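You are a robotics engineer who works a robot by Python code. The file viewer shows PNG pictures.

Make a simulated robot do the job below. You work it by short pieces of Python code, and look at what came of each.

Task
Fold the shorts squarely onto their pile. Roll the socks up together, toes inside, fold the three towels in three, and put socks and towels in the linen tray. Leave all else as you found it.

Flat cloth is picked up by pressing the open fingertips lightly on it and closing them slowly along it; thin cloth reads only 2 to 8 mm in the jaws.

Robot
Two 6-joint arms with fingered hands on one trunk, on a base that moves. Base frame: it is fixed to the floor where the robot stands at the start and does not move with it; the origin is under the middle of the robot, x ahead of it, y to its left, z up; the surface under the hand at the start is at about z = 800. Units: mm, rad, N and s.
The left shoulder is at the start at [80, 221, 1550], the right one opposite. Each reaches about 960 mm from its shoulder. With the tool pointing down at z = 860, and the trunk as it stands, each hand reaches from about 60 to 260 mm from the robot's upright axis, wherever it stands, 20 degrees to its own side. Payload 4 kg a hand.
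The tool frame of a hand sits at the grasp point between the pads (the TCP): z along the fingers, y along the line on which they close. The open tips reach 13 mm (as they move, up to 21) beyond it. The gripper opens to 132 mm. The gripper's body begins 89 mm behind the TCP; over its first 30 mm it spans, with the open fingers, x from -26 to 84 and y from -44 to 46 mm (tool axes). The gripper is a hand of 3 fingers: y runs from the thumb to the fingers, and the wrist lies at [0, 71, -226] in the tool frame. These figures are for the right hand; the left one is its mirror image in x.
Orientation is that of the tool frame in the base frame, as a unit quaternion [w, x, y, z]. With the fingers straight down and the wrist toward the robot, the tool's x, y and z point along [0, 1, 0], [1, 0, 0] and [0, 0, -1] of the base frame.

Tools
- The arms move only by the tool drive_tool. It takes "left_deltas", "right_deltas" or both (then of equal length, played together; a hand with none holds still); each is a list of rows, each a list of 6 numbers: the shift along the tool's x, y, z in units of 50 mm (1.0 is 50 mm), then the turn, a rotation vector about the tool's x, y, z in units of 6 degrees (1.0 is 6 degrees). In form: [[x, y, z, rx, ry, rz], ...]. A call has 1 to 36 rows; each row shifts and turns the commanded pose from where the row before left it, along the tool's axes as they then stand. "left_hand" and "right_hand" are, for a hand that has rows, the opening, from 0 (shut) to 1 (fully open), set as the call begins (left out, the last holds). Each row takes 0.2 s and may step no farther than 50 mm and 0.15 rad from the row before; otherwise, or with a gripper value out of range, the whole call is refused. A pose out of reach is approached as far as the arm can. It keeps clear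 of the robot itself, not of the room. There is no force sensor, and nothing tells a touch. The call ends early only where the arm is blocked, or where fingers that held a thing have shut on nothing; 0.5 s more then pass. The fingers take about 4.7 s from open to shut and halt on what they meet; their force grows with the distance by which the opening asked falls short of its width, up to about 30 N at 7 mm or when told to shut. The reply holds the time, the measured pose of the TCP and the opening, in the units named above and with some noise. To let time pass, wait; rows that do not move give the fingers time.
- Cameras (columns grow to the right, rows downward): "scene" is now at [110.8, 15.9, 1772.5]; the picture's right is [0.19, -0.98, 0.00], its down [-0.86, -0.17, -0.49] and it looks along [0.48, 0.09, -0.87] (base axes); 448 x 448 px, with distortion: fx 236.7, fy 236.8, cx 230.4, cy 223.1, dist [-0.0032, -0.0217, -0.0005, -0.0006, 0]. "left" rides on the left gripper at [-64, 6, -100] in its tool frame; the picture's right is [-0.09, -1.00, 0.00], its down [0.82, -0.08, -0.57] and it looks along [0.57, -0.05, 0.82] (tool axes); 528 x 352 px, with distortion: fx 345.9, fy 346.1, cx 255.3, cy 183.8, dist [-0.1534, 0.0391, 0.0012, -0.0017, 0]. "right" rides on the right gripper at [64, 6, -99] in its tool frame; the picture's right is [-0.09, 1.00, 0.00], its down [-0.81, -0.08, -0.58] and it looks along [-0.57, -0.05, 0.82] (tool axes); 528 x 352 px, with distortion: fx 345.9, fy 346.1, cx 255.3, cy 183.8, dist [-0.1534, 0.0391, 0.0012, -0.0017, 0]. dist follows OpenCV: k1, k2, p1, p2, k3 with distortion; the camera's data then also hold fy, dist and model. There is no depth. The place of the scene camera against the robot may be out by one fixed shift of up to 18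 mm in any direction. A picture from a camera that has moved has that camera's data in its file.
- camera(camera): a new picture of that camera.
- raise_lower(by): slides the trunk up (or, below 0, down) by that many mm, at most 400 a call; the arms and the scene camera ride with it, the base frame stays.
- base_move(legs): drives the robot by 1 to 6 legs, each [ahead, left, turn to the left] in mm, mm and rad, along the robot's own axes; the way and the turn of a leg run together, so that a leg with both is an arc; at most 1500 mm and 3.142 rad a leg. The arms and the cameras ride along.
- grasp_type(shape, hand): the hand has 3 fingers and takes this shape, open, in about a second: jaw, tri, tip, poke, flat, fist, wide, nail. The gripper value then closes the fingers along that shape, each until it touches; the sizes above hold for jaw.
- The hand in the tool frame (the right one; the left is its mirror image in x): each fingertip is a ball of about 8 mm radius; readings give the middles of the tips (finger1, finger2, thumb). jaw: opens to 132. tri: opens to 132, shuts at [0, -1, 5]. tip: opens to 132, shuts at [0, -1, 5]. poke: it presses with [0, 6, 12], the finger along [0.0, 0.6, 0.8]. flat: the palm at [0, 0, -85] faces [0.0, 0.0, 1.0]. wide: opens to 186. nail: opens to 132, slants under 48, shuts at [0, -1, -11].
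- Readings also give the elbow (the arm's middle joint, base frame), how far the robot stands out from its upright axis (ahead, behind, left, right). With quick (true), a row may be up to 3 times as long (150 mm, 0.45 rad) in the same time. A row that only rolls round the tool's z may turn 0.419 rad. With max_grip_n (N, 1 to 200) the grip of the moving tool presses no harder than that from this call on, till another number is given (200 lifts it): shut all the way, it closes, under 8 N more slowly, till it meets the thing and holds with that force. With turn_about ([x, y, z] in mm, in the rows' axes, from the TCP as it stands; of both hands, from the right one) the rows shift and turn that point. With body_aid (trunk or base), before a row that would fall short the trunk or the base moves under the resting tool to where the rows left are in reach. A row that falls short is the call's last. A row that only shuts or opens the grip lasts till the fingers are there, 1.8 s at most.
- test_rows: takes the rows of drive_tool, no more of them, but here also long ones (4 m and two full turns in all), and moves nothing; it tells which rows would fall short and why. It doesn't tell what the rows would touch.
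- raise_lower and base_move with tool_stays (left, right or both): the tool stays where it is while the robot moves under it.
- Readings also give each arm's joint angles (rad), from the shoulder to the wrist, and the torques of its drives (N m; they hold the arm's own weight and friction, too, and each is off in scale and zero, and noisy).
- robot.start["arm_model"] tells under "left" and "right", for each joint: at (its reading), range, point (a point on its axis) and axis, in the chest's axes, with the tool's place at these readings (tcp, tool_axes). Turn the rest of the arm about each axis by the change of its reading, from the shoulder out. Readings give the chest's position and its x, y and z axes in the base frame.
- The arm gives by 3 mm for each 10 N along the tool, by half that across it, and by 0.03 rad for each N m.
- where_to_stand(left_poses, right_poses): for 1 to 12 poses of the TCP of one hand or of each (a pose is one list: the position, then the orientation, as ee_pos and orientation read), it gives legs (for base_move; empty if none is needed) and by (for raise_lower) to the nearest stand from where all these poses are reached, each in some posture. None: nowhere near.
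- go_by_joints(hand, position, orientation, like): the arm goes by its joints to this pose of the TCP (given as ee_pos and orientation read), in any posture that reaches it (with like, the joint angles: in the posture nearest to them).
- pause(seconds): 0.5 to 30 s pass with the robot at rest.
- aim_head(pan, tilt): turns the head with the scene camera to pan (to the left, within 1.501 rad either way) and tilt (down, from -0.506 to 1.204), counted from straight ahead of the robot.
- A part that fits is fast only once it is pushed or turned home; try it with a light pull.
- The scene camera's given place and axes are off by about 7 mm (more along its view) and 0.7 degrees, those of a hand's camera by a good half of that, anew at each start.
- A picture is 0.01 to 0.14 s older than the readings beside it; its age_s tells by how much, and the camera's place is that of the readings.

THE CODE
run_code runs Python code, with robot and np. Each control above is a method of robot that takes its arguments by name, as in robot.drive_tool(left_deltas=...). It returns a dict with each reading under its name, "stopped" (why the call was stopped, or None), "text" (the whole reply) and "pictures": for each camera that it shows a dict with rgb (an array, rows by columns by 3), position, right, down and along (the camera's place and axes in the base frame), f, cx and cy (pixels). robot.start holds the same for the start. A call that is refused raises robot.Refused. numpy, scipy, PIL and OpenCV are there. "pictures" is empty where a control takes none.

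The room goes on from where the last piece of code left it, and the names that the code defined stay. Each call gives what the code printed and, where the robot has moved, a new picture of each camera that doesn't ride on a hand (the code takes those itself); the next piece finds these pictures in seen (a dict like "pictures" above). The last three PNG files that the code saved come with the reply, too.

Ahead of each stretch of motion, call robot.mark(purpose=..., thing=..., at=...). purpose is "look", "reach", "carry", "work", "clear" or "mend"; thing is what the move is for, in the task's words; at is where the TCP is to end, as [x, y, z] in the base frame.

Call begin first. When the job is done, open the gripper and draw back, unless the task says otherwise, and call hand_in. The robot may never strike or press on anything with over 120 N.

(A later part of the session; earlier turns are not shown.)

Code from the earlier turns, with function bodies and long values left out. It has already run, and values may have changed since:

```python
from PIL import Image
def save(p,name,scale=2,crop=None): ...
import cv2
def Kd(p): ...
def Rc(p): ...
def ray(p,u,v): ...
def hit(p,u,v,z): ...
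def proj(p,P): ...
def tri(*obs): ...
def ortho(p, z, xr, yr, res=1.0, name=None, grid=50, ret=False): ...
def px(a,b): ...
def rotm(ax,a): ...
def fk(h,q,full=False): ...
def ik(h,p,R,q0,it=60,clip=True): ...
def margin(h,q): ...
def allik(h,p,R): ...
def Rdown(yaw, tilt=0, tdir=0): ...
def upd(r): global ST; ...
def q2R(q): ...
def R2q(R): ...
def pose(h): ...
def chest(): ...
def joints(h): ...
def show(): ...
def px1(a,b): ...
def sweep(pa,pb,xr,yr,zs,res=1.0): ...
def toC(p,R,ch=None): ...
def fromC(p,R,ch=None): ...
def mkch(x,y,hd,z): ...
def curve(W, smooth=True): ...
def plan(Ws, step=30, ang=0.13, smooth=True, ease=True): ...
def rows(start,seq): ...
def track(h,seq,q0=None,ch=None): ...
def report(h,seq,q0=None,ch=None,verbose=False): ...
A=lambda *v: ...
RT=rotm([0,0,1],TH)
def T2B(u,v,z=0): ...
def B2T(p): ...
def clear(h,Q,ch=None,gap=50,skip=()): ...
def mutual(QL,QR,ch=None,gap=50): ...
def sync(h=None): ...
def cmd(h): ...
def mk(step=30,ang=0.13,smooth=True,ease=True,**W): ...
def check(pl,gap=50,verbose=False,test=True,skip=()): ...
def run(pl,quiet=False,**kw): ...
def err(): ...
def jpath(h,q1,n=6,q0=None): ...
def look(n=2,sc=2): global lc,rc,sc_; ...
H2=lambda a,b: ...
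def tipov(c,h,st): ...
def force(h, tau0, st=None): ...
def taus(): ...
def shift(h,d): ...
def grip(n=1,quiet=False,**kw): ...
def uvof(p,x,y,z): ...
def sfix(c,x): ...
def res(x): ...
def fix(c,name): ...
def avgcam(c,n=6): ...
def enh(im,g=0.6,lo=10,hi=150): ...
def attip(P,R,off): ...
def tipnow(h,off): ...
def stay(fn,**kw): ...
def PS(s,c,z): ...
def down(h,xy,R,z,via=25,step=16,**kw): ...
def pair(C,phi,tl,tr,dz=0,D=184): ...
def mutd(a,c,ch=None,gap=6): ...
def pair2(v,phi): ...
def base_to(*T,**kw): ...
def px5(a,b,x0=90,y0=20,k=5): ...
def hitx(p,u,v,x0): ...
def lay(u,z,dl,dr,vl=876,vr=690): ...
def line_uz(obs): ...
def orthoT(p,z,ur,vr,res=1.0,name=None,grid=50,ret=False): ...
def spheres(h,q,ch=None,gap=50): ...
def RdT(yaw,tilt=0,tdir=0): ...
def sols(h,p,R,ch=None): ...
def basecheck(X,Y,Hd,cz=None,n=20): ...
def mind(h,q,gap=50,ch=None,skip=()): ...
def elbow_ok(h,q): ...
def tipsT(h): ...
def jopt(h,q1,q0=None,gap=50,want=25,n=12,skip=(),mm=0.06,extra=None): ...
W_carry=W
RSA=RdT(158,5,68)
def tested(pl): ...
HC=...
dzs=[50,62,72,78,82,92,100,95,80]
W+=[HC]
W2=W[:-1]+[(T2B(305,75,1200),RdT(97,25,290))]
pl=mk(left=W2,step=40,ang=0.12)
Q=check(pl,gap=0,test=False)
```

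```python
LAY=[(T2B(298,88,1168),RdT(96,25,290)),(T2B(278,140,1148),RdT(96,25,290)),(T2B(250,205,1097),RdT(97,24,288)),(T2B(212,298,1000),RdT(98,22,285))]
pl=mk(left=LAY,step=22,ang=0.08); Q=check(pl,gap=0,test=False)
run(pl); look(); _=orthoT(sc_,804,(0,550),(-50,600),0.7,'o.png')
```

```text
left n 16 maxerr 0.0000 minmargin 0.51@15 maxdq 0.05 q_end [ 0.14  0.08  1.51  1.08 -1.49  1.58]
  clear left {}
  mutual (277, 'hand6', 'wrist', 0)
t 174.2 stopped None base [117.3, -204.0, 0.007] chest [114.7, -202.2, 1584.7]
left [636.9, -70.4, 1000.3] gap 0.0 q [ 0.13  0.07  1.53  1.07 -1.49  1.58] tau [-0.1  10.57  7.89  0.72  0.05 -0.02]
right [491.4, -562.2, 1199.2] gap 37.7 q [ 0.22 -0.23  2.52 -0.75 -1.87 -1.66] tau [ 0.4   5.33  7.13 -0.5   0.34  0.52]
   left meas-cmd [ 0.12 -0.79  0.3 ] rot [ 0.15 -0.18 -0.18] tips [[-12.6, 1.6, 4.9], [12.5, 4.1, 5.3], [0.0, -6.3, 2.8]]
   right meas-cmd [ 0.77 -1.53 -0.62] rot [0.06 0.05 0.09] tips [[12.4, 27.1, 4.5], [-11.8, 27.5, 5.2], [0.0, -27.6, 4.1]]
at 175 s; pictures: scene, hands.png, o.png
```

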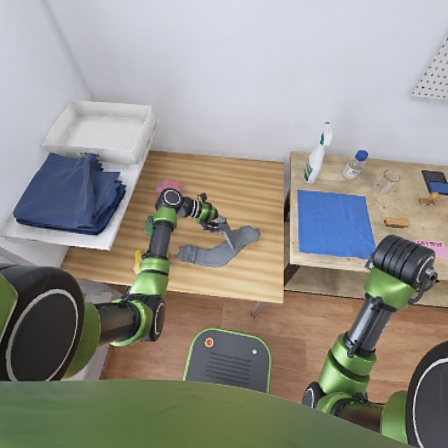

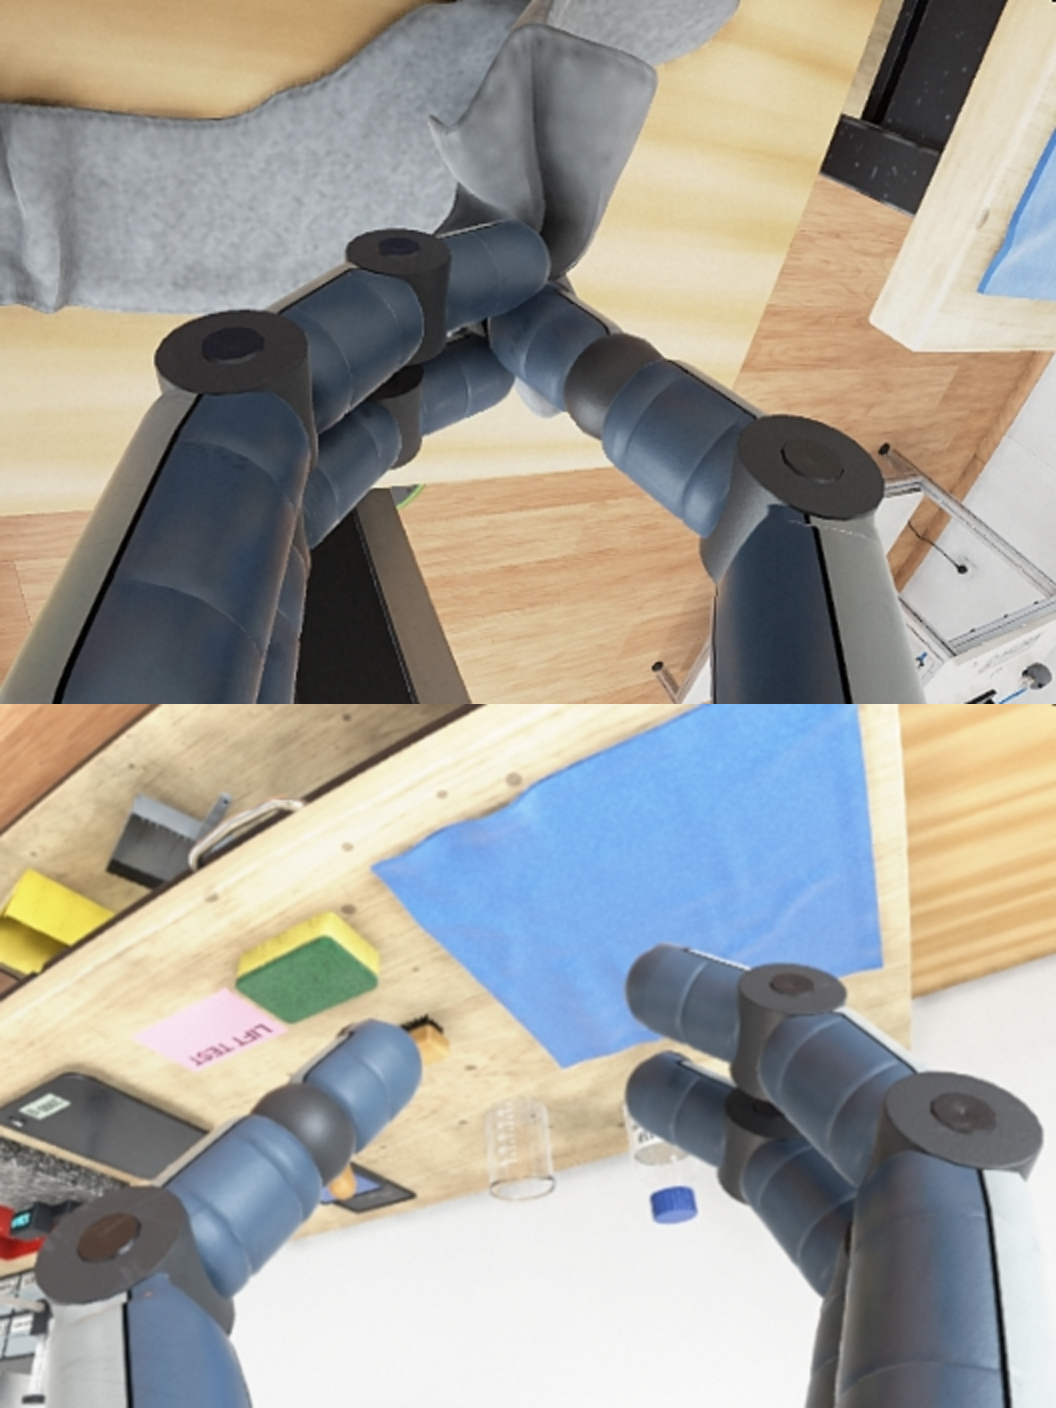

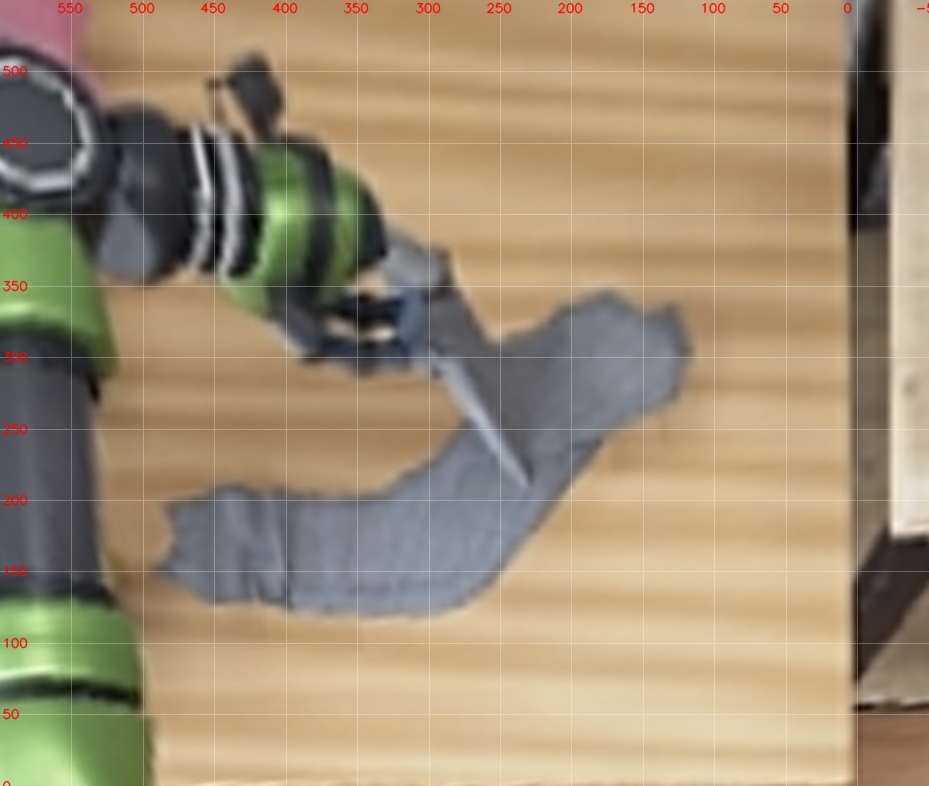

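```python
LAY=[(T2B(176,375,920),RdT(98,16,282)),(T2B(156,435,850),RdT(98,8,280)),(T2B(152,452,826),RdT(98,2,280))]
pl=mk(left=LAY,step=22,ang=0.08); Q=check(pl,gap=0,test=False)
run(pl); look(); _=orthoT(sc_,806,(0,550),(-50,600),0.7,'o.png')
```

```text
left n 13 maxerr 0.0000 minmargin 0.47@5 maxdq 0.06 q_end [ 0.36  0.13  1.04  0.74 -1.38  1.18]
  clear left {'table/tip': (11, 'tip', 12), 'table': (55, 'hand4', 12), 'shelf': (16, 'wrist', 8), 'pile': (45, 'wrist', 8), 'towels': (30, 'hand4', 12)}
  mutual (319, 'elbow', 'elbow', 0)
t 178.0 stopped None base [117.3, -204.0, 0.007] chest [114.7, -202.0, 1584.7]
left [567.6, 79.6, 826.5] gap 0.0 q [ 0.36  0.12  1.06  0.74 -1.38  1.19] tau [-0.17 10.03  6.49  0.45 -0.04 -0.06]
right [491.4, -562.0, 1199.2] gap 37.7 q [ 0.22 -0.23  2.52 -0.75 -1.87 -1.66] tau [ 0.35  5.34  6.88 -0.48  0.35  0.48]
   left meas-cmd [ 0.89 -0.48  0.5 ] rot [ 0.05 -0.18  0.02] tips [[-12.6, 1.6, 4.9], [12.5, 4.1, 5.3], [0.0, -6.3, 2.8]]
   right meas-cmd [ 0.77 -1.47 -0.67] rot [0.06 0.05 0.09] tips [[12.4, 27.1, 4.5], [-11.8, 27.5, 5.2], [0.0, -27.6, 4.1]]
at 179 s; pictures: scene, hands.png, o.png
```

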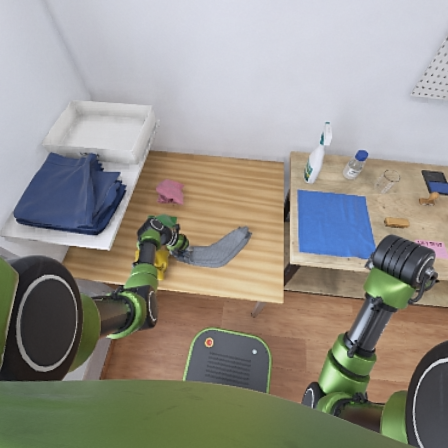

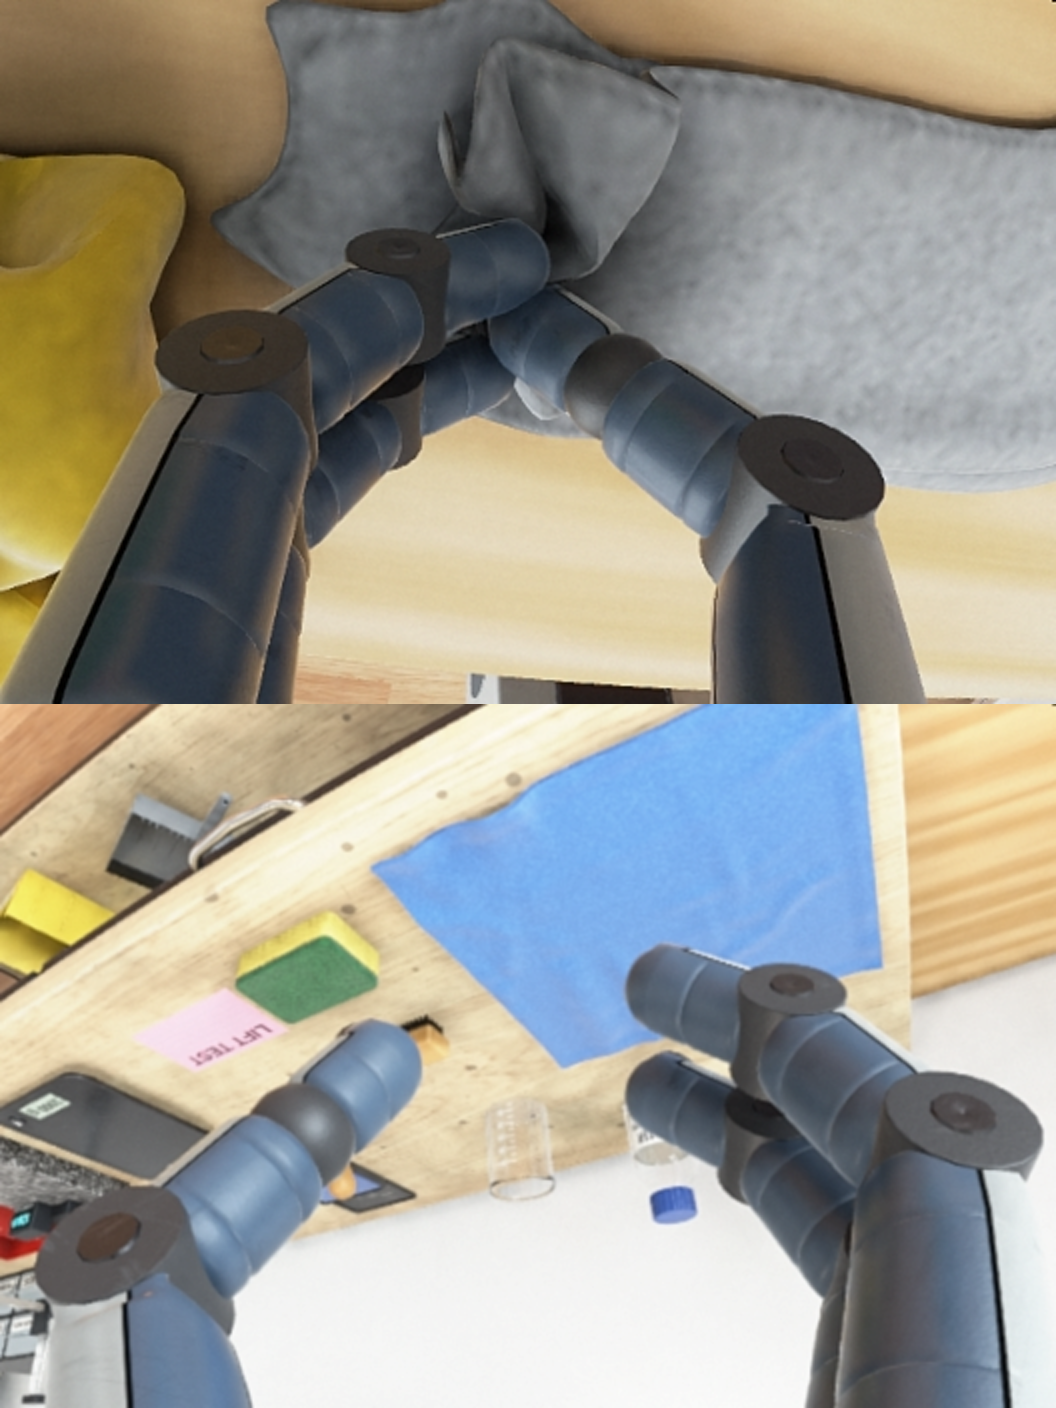

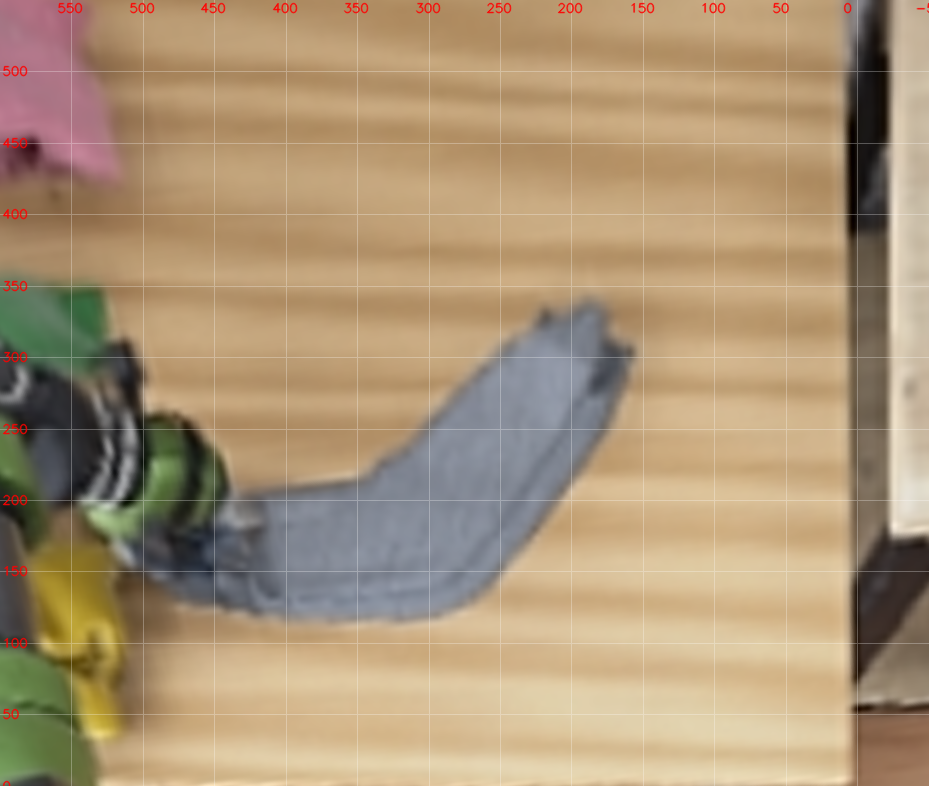

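```python
robot.mark(purpose='work',thing='socks',at=list(T2B(155,452,818)))
p,R=cmd('left'); pl={'left':[(T2B(155,452,829),RdT(96))]*6}
run(pl,left_hand=0.36,quiet=True); look(); Image.open('hands.png').crop((0,0,1056,704)).save('h1.png')
dz=down('left',T2B(157,452)[:2],RdT(96),815.5,via=6,step=8)
print(tipsT('left')); look()
```

```text
left at [572.4  79.1 816.9] dz 1.4
[[166.1 483.2 811.1]
 [142.5 481.2 811.8]
 [161.1 418.4 812.7]]
at 181 s; pictures: scene, h1.png, hands.png
```

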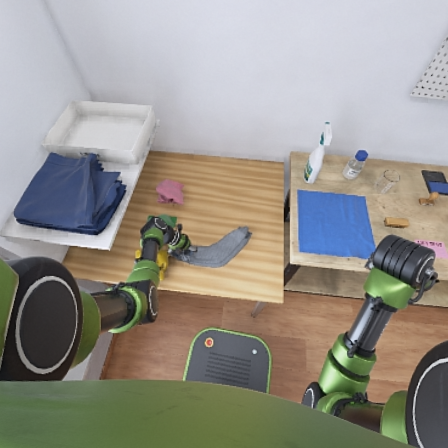

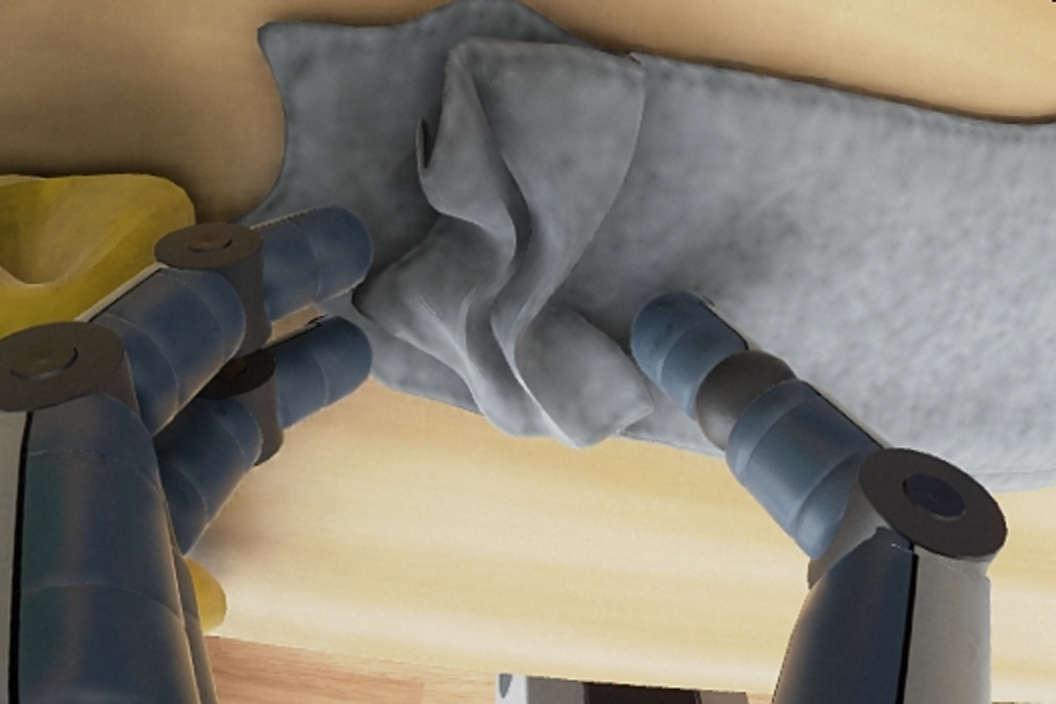

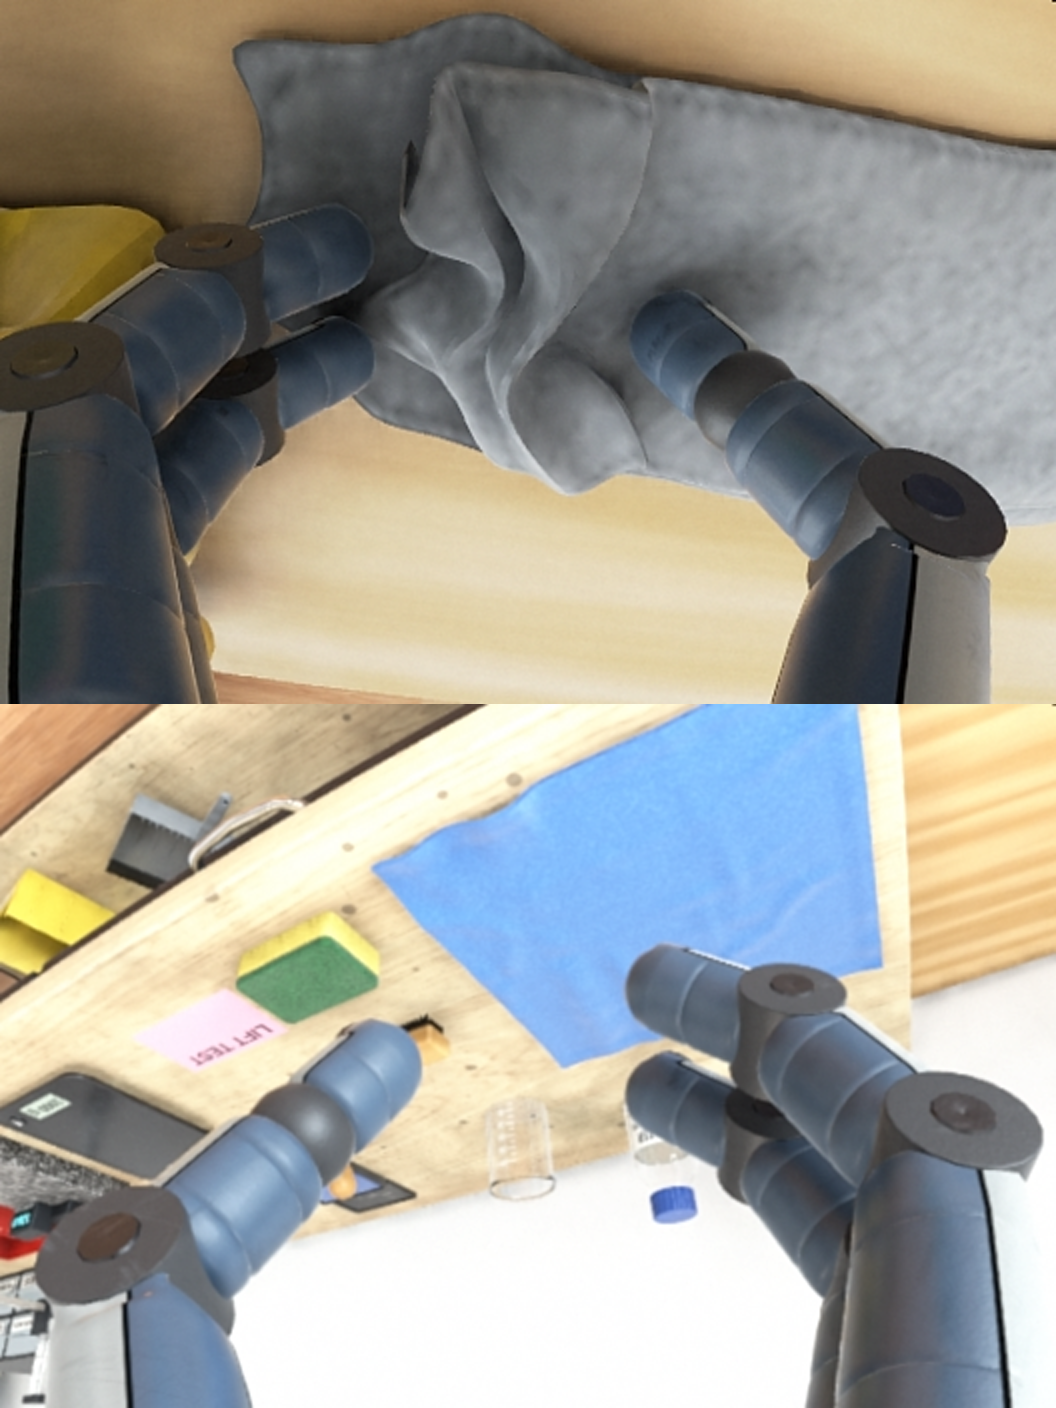

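```python
run(mk(left=[shift('left',(0,0,-1))]),quiet=True)
def lookL(name='l.png'):
    global lc,sc_
    lc=avgcam('left',2); sc_=avgcam('scene',5); save(lc,name,2)
grip(2,left=0); lookL()
```

```text
t 185.2 stopped None base [117.4, -204.1, 0.005] chest [114.5, -202.8, 1584.7]
left [574.3, 78.7, 816.2] gap 4.1 q [ 0.34  0.16  0.98  0.71 -1.34  1.16] tau [ 0.25  7.84  5.15 -0.13 -0.03  0.06]
right [491.4, -562.8, 1199.1] gap 37.7 q [ 0.22 -0.23  2.52 -0.75 -1.87 -1.66] tau [ 1.02  4.46  7.74 -0.33  0.38  0.47]
   left meas-cmd [ 2.12 -1.4   1.9 ] rot [-0.1  -0.38 -0.03] tips [[-12.1, 2.1, 5.7], [11.9, 2.4, 4.6], [0.1, -16.7, 2.8]]
   right meas-cmd [ 0.97 -1.61 -0.65] rot [0.14 0.04 0.13] tips [[12.4, 27.1, 4.5], [-11.8, 27.5, 5.2], [0.0, -27.6, 4.1]]
at 189 s; pictures: scene, l.png
```

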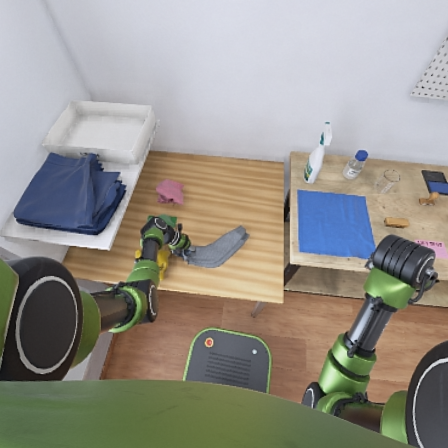

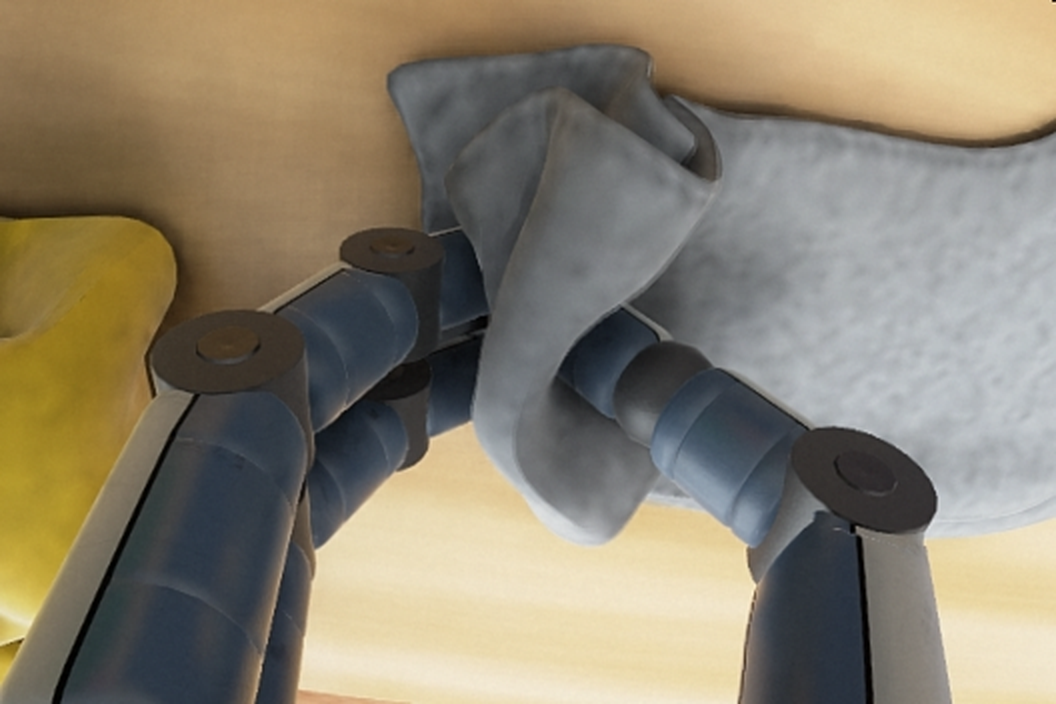

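```python
def Rroll(phi,th): return RdT(phi+180,th,phi+180) if th>=0 else RdT(phi+180,-th,phi)
def dirT(phi): return A(np.cos(np.radians(phi)),np.sin(np.radians(phi)),0)
def RP(c,phi,th,z): return (T2B(c[0],c[1],z),Rroll(phi,th))
run(mk(left=[RP((158,449),274,6,824)]),quiet=True)
stay(robot.raise_lower,by=-170,tool_stays='left'); show()
c0=A(158,449,0); d=dirT(273)
W=[RP(c0+14*d,273,28,836),RP(c0+32*d,273,52,843),RP(c0+50*d,273,72,844)]
pl=mk(left=W,step=20,ang=0.13); Q=check(pl,gap=8)
```

```text
t 194.4 stopped None base [117.3, -204.0, 0.007] chest [114.4, -202.1, 1414.7]
left [573.2, 76.5, 824.3] gap 4.4 q [ 0.27  0.02  1.71  0.6  -1.78  1.55] tau [-0.31  9.67  8.19  0.45 -0.08  0.03]
right [491.1, -562.5, 1030.2] gap 37.7 q [ 0.22 -0.23  2.52 -0.75 -1.87 -1.66] tau [ 0.32  5.48  7.12 -0.4   0.36  0.54]
left n 10 maxerr 0.0001 minmargin 0.24@0 maxdq 0.13 q_end [-0.42  0.21  1.26 -0.48 -1.75  2.09]
  clear left {'table/tip': (10, 'tip', 0), 'table': (6, 'hand5', 9), 'towels': (45, 'hand4', 0)}
  mutual (278, 'elbow', 'elbow', 9)
  test: every row is in reach
left fingertips at the last pose, as now bent (base frame): [[590.0, 36.0, 843.0], [566.0, 32.0, 845.0], [579.0, 25.0, 828.0]]
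at 194 s; pictures: scene
```

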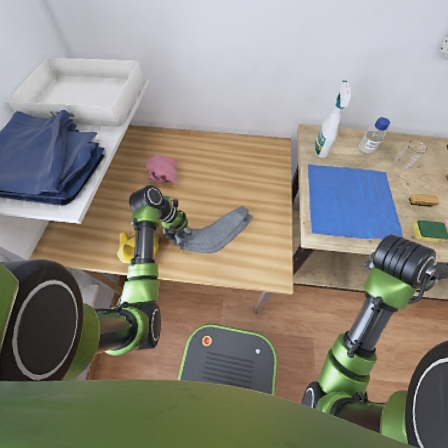

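```python
W=[RP(c0+14*d,273,28,838),RP(c0+32*d,273,52,847),RP(c0+50*d,273,72,850)]
pl=mk(left=W,step=20,ang=0.13); run(pl); lookL(); save(sc_,'s.png',8,(140,170,290,300))
```

```text
t 196.8 stopped None base [117.3, -204.0, 0.007] chest [114.7, -203.0, 1414.8]
left [579.0, 27.2, 849.3] gap 4.4 q [-0.43  0.2   1.28 -0.49 -1.77  2.09] tau [-0.76 12.73  7.22 -0.66 -0.24  0.06]
right [491.2, -563.1, 1029.4] gap 37.7 q [ 0.22 -0.23  2.52 -0.75 -1.87 -1.66] tau [ 0.94  4.33  7.66 -0.39  0.44  0.52]
   left meas-cmd [ 0.18 -0.64 -0.7 ] rot [ 0.49 -0.21 -0.03] tips [[-12.4, 2.6, 5.9], [12.3, 2.3, 5.0], [-0.1, -15.0, 2.1]]
   right meas-cmd [ 0.61 -1.86 -0.26] rot [0.14 0.01 0.11] tips [[12.4, 27.1, 4.5], [-11.8, 27.5, 5.2], [0.0, -27.6, 4.1]]
at 197 s; pictures: scene, l.png, s.png
```

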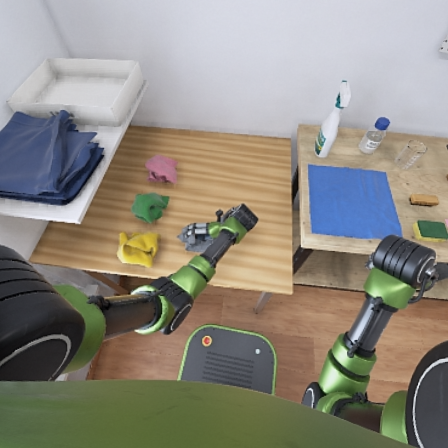

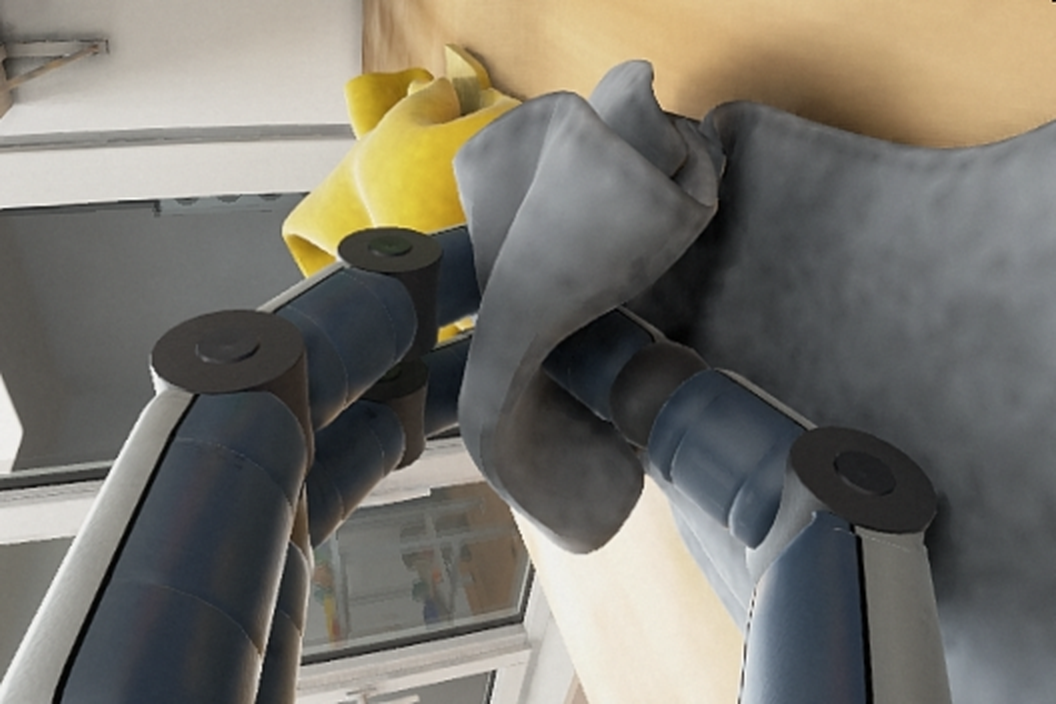

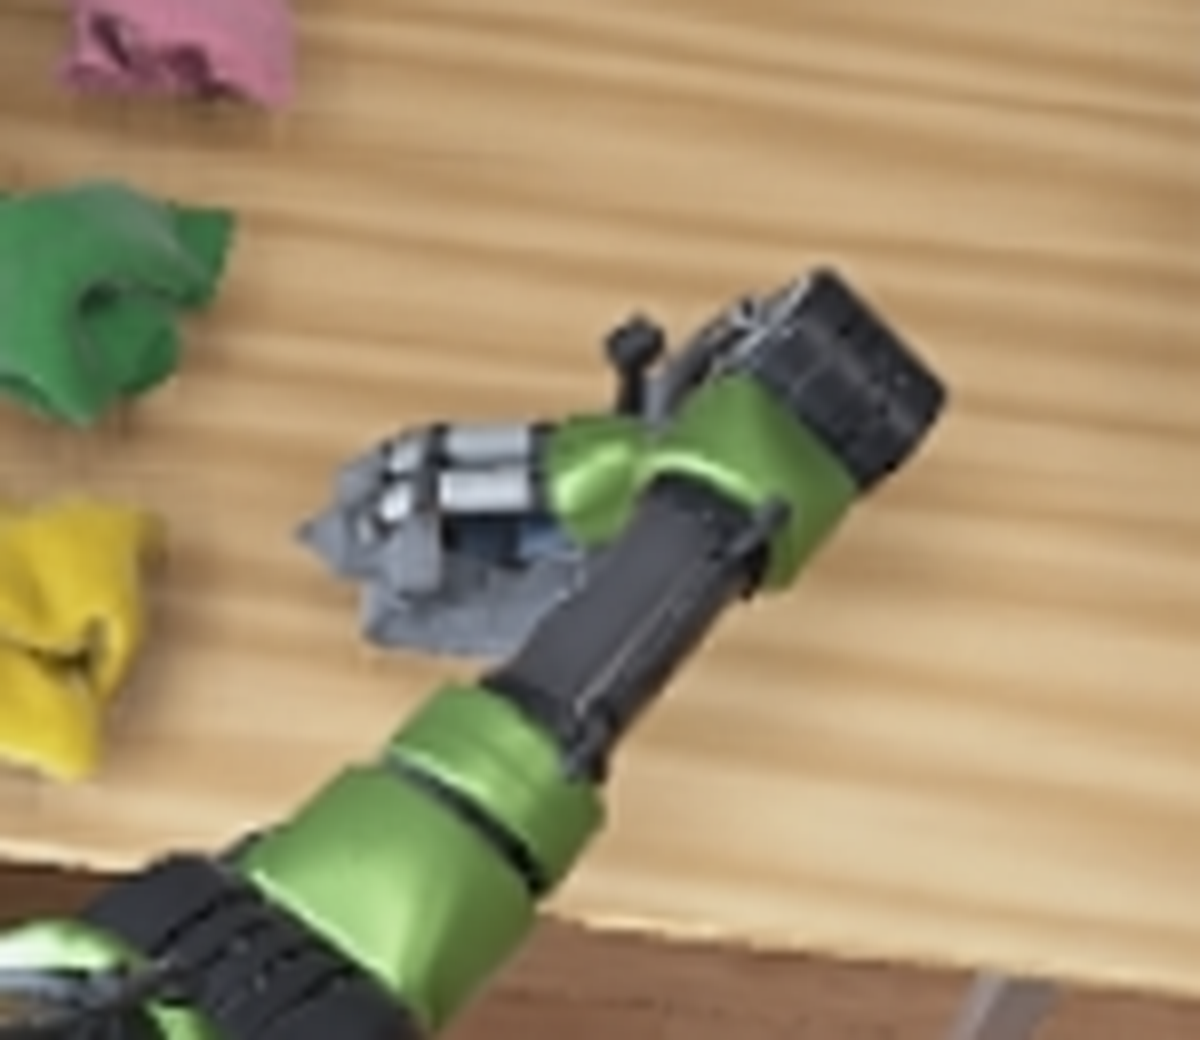

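```python
run(mk(left=[RP(c0+72*d,273,70,846)],step=14),quiet=True)
k0=RP(c0+72*d,273,70,848)
pl={'left':[k0]*3}; pl['left']+=plan(dict(left=[k0,RP(c0+100*d,273,66,856),RP(c0+118*d,273,50,872),RP(c0+90*d,273,15,884),RP(c0+62*d,273,-10,880)]),step=20,ang=0.145)['left']
Q=check(pl,gap=40,test=False); run(pl,left_hand=0.5); lookL(); save(sc_,'s.png',8,(140,170,290,300))
_=orthoT(lc,820,(60,300),(260,500),0.3,'o.png',grid=20)
```

```text
left n 15 maxerr 0.0001 minmargin 0.16@14 maxdq 0.15 q_end [ 0.27  0.03  1.79  0.91 -1.85  1.67]
  clear left {'table/tip': (10, 'tip', 2), 'table': (7, 'hand5', 2), 'shelf': (39, 'wrist', 14)}
  mutual (244, 'wrist', 'wrist', 6)
t 201.3 stopped None base [117.3, -204.0, 0.007] chest [114.4, -202.0, 1414.8]
left [580.2, 15.7, 879.3] gap 66.6 q [ 0.27  0.02  1.8   0.9  -1.85  1.66] tau [ 0.17  8.73  7.79  0.72  0.03 -0.06]
right [491.2, -562.4, 1029.6] gap 37.7 q [ 0.22 -0.23  2.52 -0.75 -1.87 -1.66] tau [ 0.36  4.66  8.   -0.49  0.39  0.48]
   left meas-cmd [-0.04 -0.22 -0.7 ] rot [ 0.48 -0.32 -0.21] tips [[-12.5, 40.7, 5.7], [12.4, 41.0, 4.9], [0.3, -42.6, 3.8]]
   right meas-cmd [ 0.83 -1.89 -0.39] rot [0.06 0.05 0.09] tips [[12.4, 27.1, 4.5], [-11.8, 27.5, 5.2], [0.0, -27.6, 4.1]]
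at 201 s; pictures: scene, l.png, s.png, o.png
```

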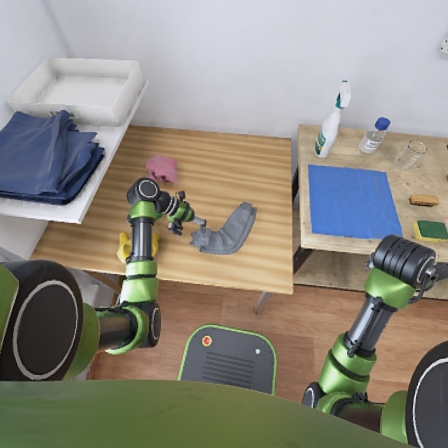

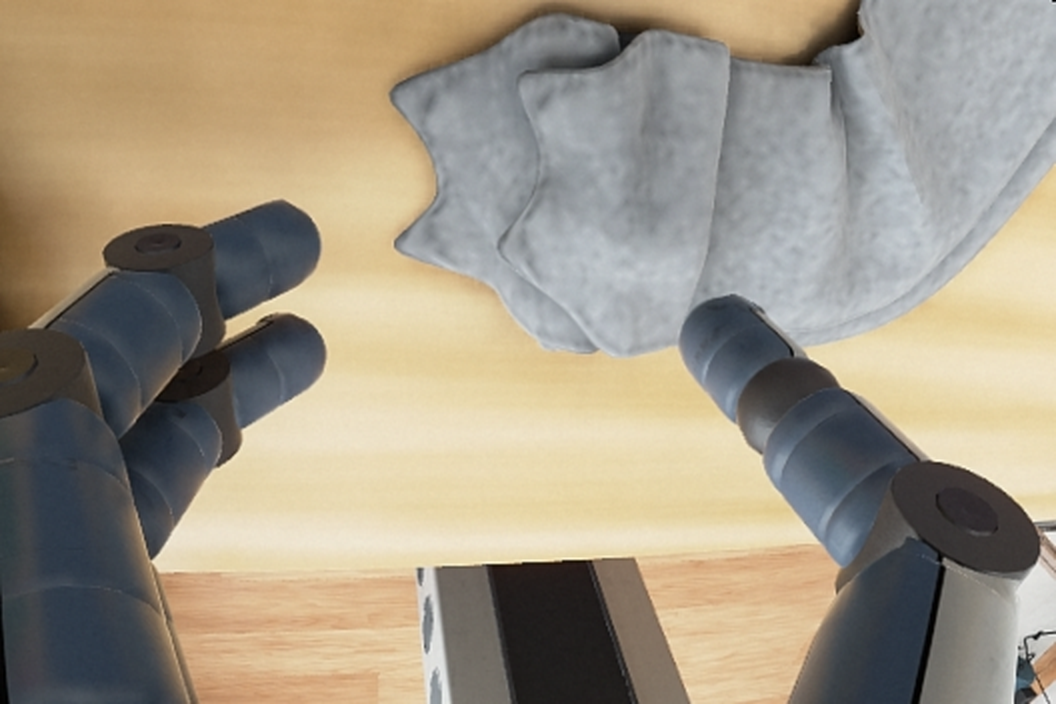

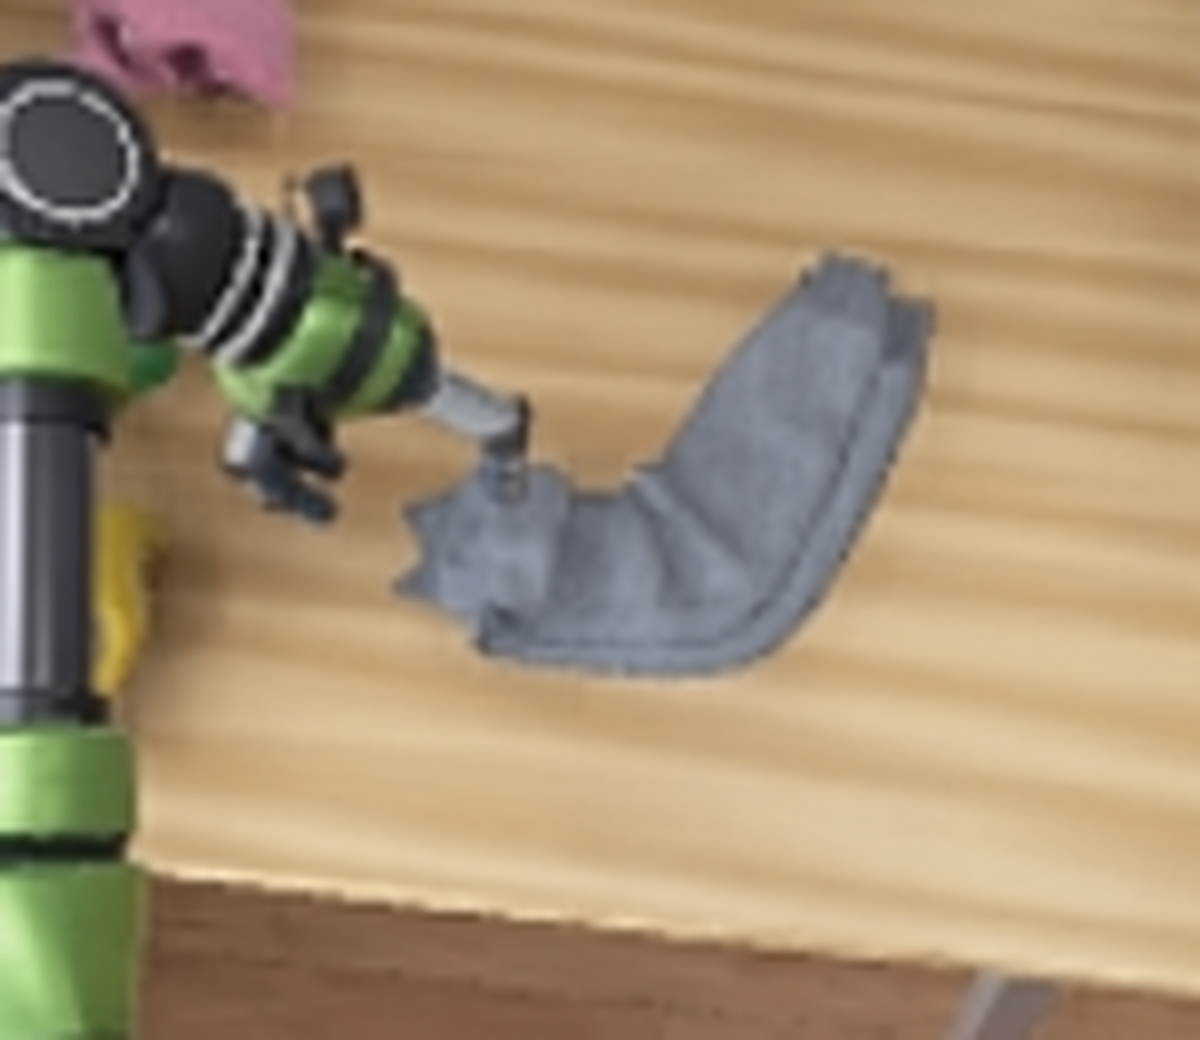

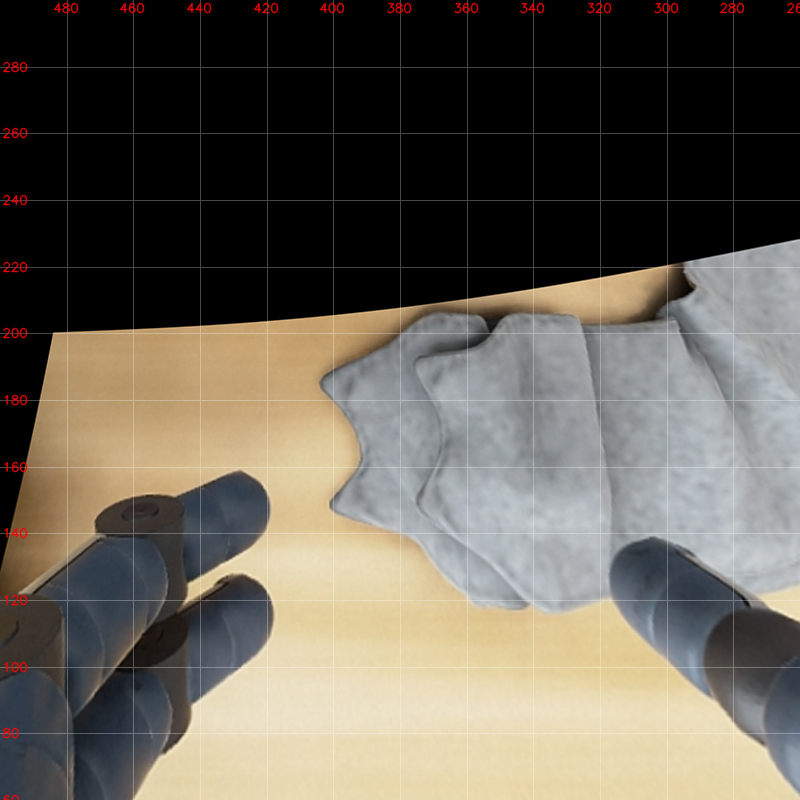

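```python
import inspect
look()
orthoT(sc_,805,(0,700),(0,750),0.8,'o.png',50)
save(sc_,'s.png',2)
```

```text
at 201 s; pictures: hands.png, o.png, s.png
```

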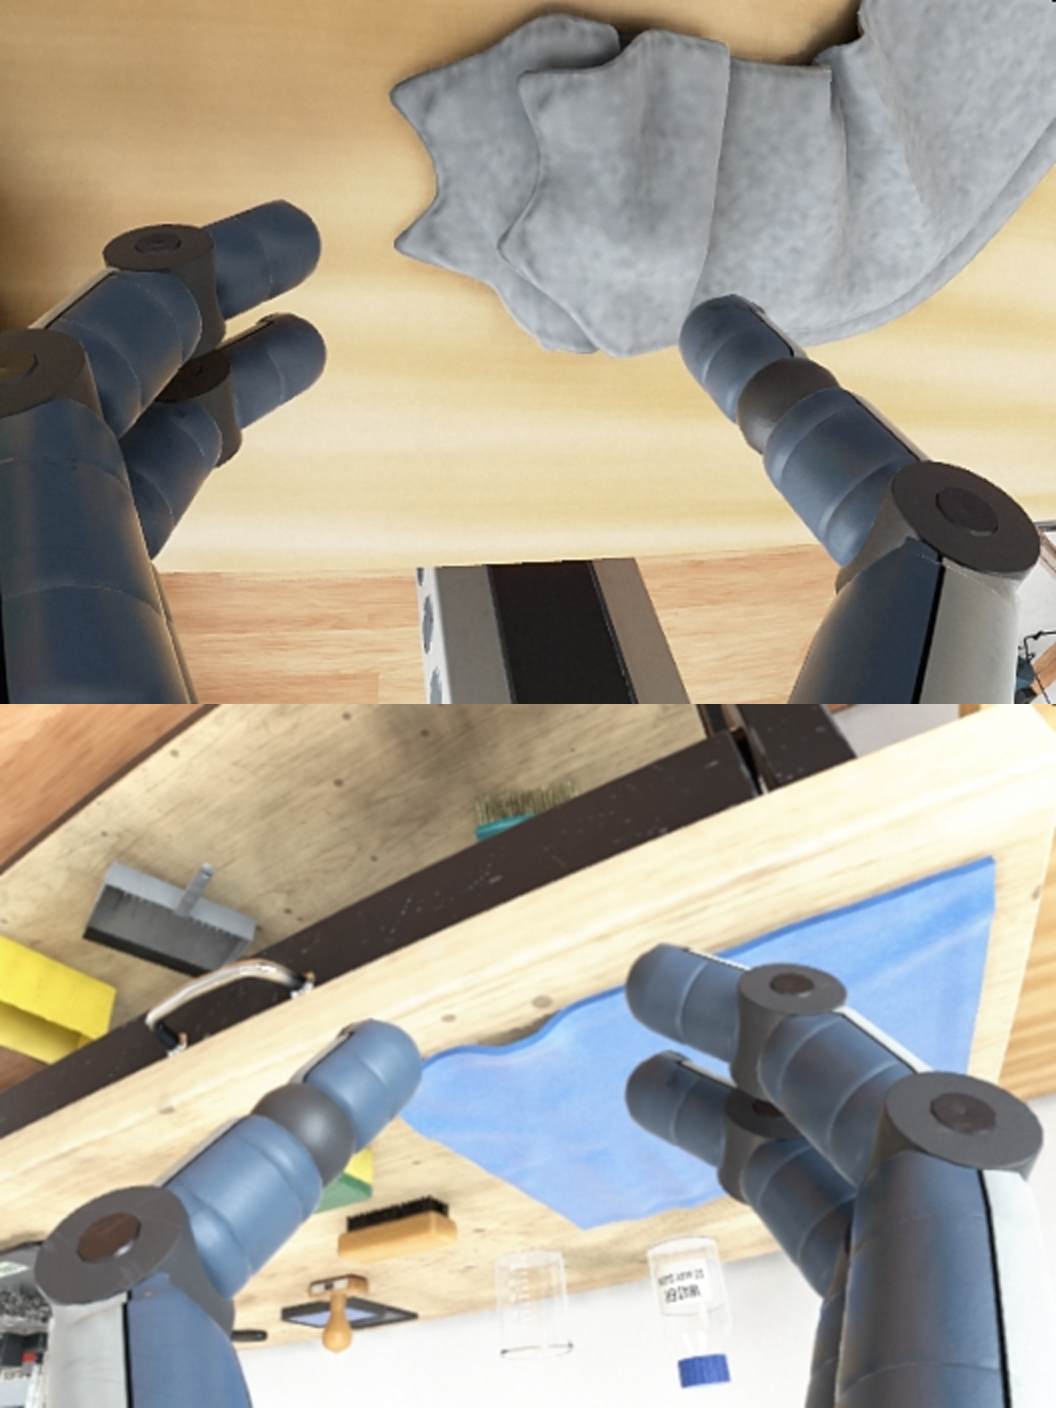

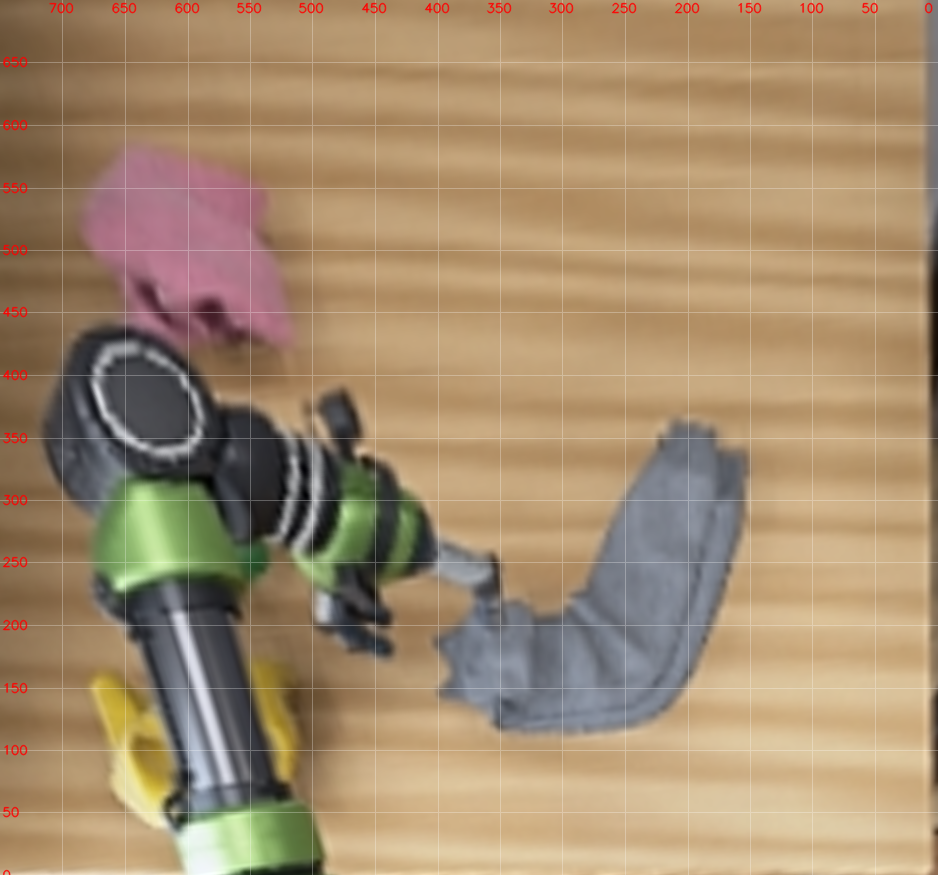

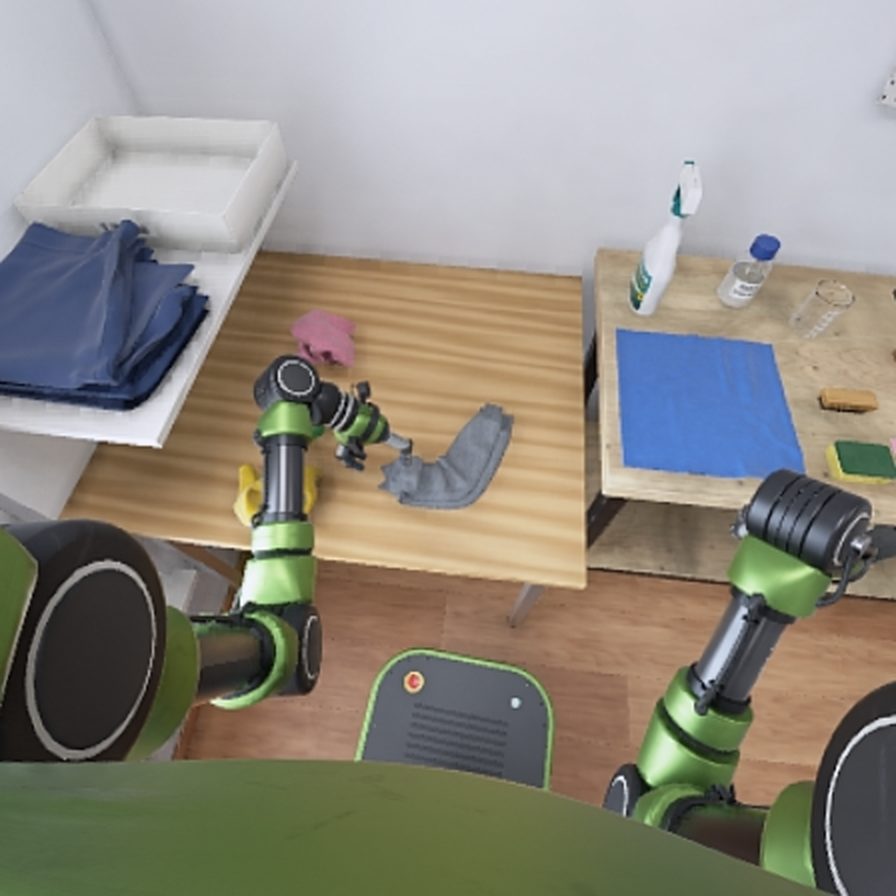

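```python
lc=avgcam('left',6)
orthoT(lc,810,(90,280),(200,430),0.2,'o.png',20)
im=lc['rgb'][0:200,180:528].astype(np.float32); g=im.mean(2); g=np.clip((g-100)*2.6,0,255).astype(np.uint8)
Image.fromarray(cv2.resize(g,None,fx=3.5,fy=3.5,interpolation=cv2.INTER_CUBIC)).save('l.png')
print(tipsT('left'), B2T(lc['position']))
for j in robot.start['arm_model']['left']['joints'] if 'joints' in robot.start['arm_model']['left'] else []: print(j)
print(robot.start['arm_model']['left'].keys() if hasattr(robot.start['arm_model']['left'],'keys') else robot.start['arm_model']['left'])
```

```text
[[171.9 426.6 867. ]
 [147.  425.8 867.6]
 [162.9 344.3 882.6]] [222.21 409.18 978.83]
dict_keys(['at', 'range', 'point', 'axis', 'slides', 'tcp', 'tool_axes'])
at 201 s; pictures: o.png, l.png
```

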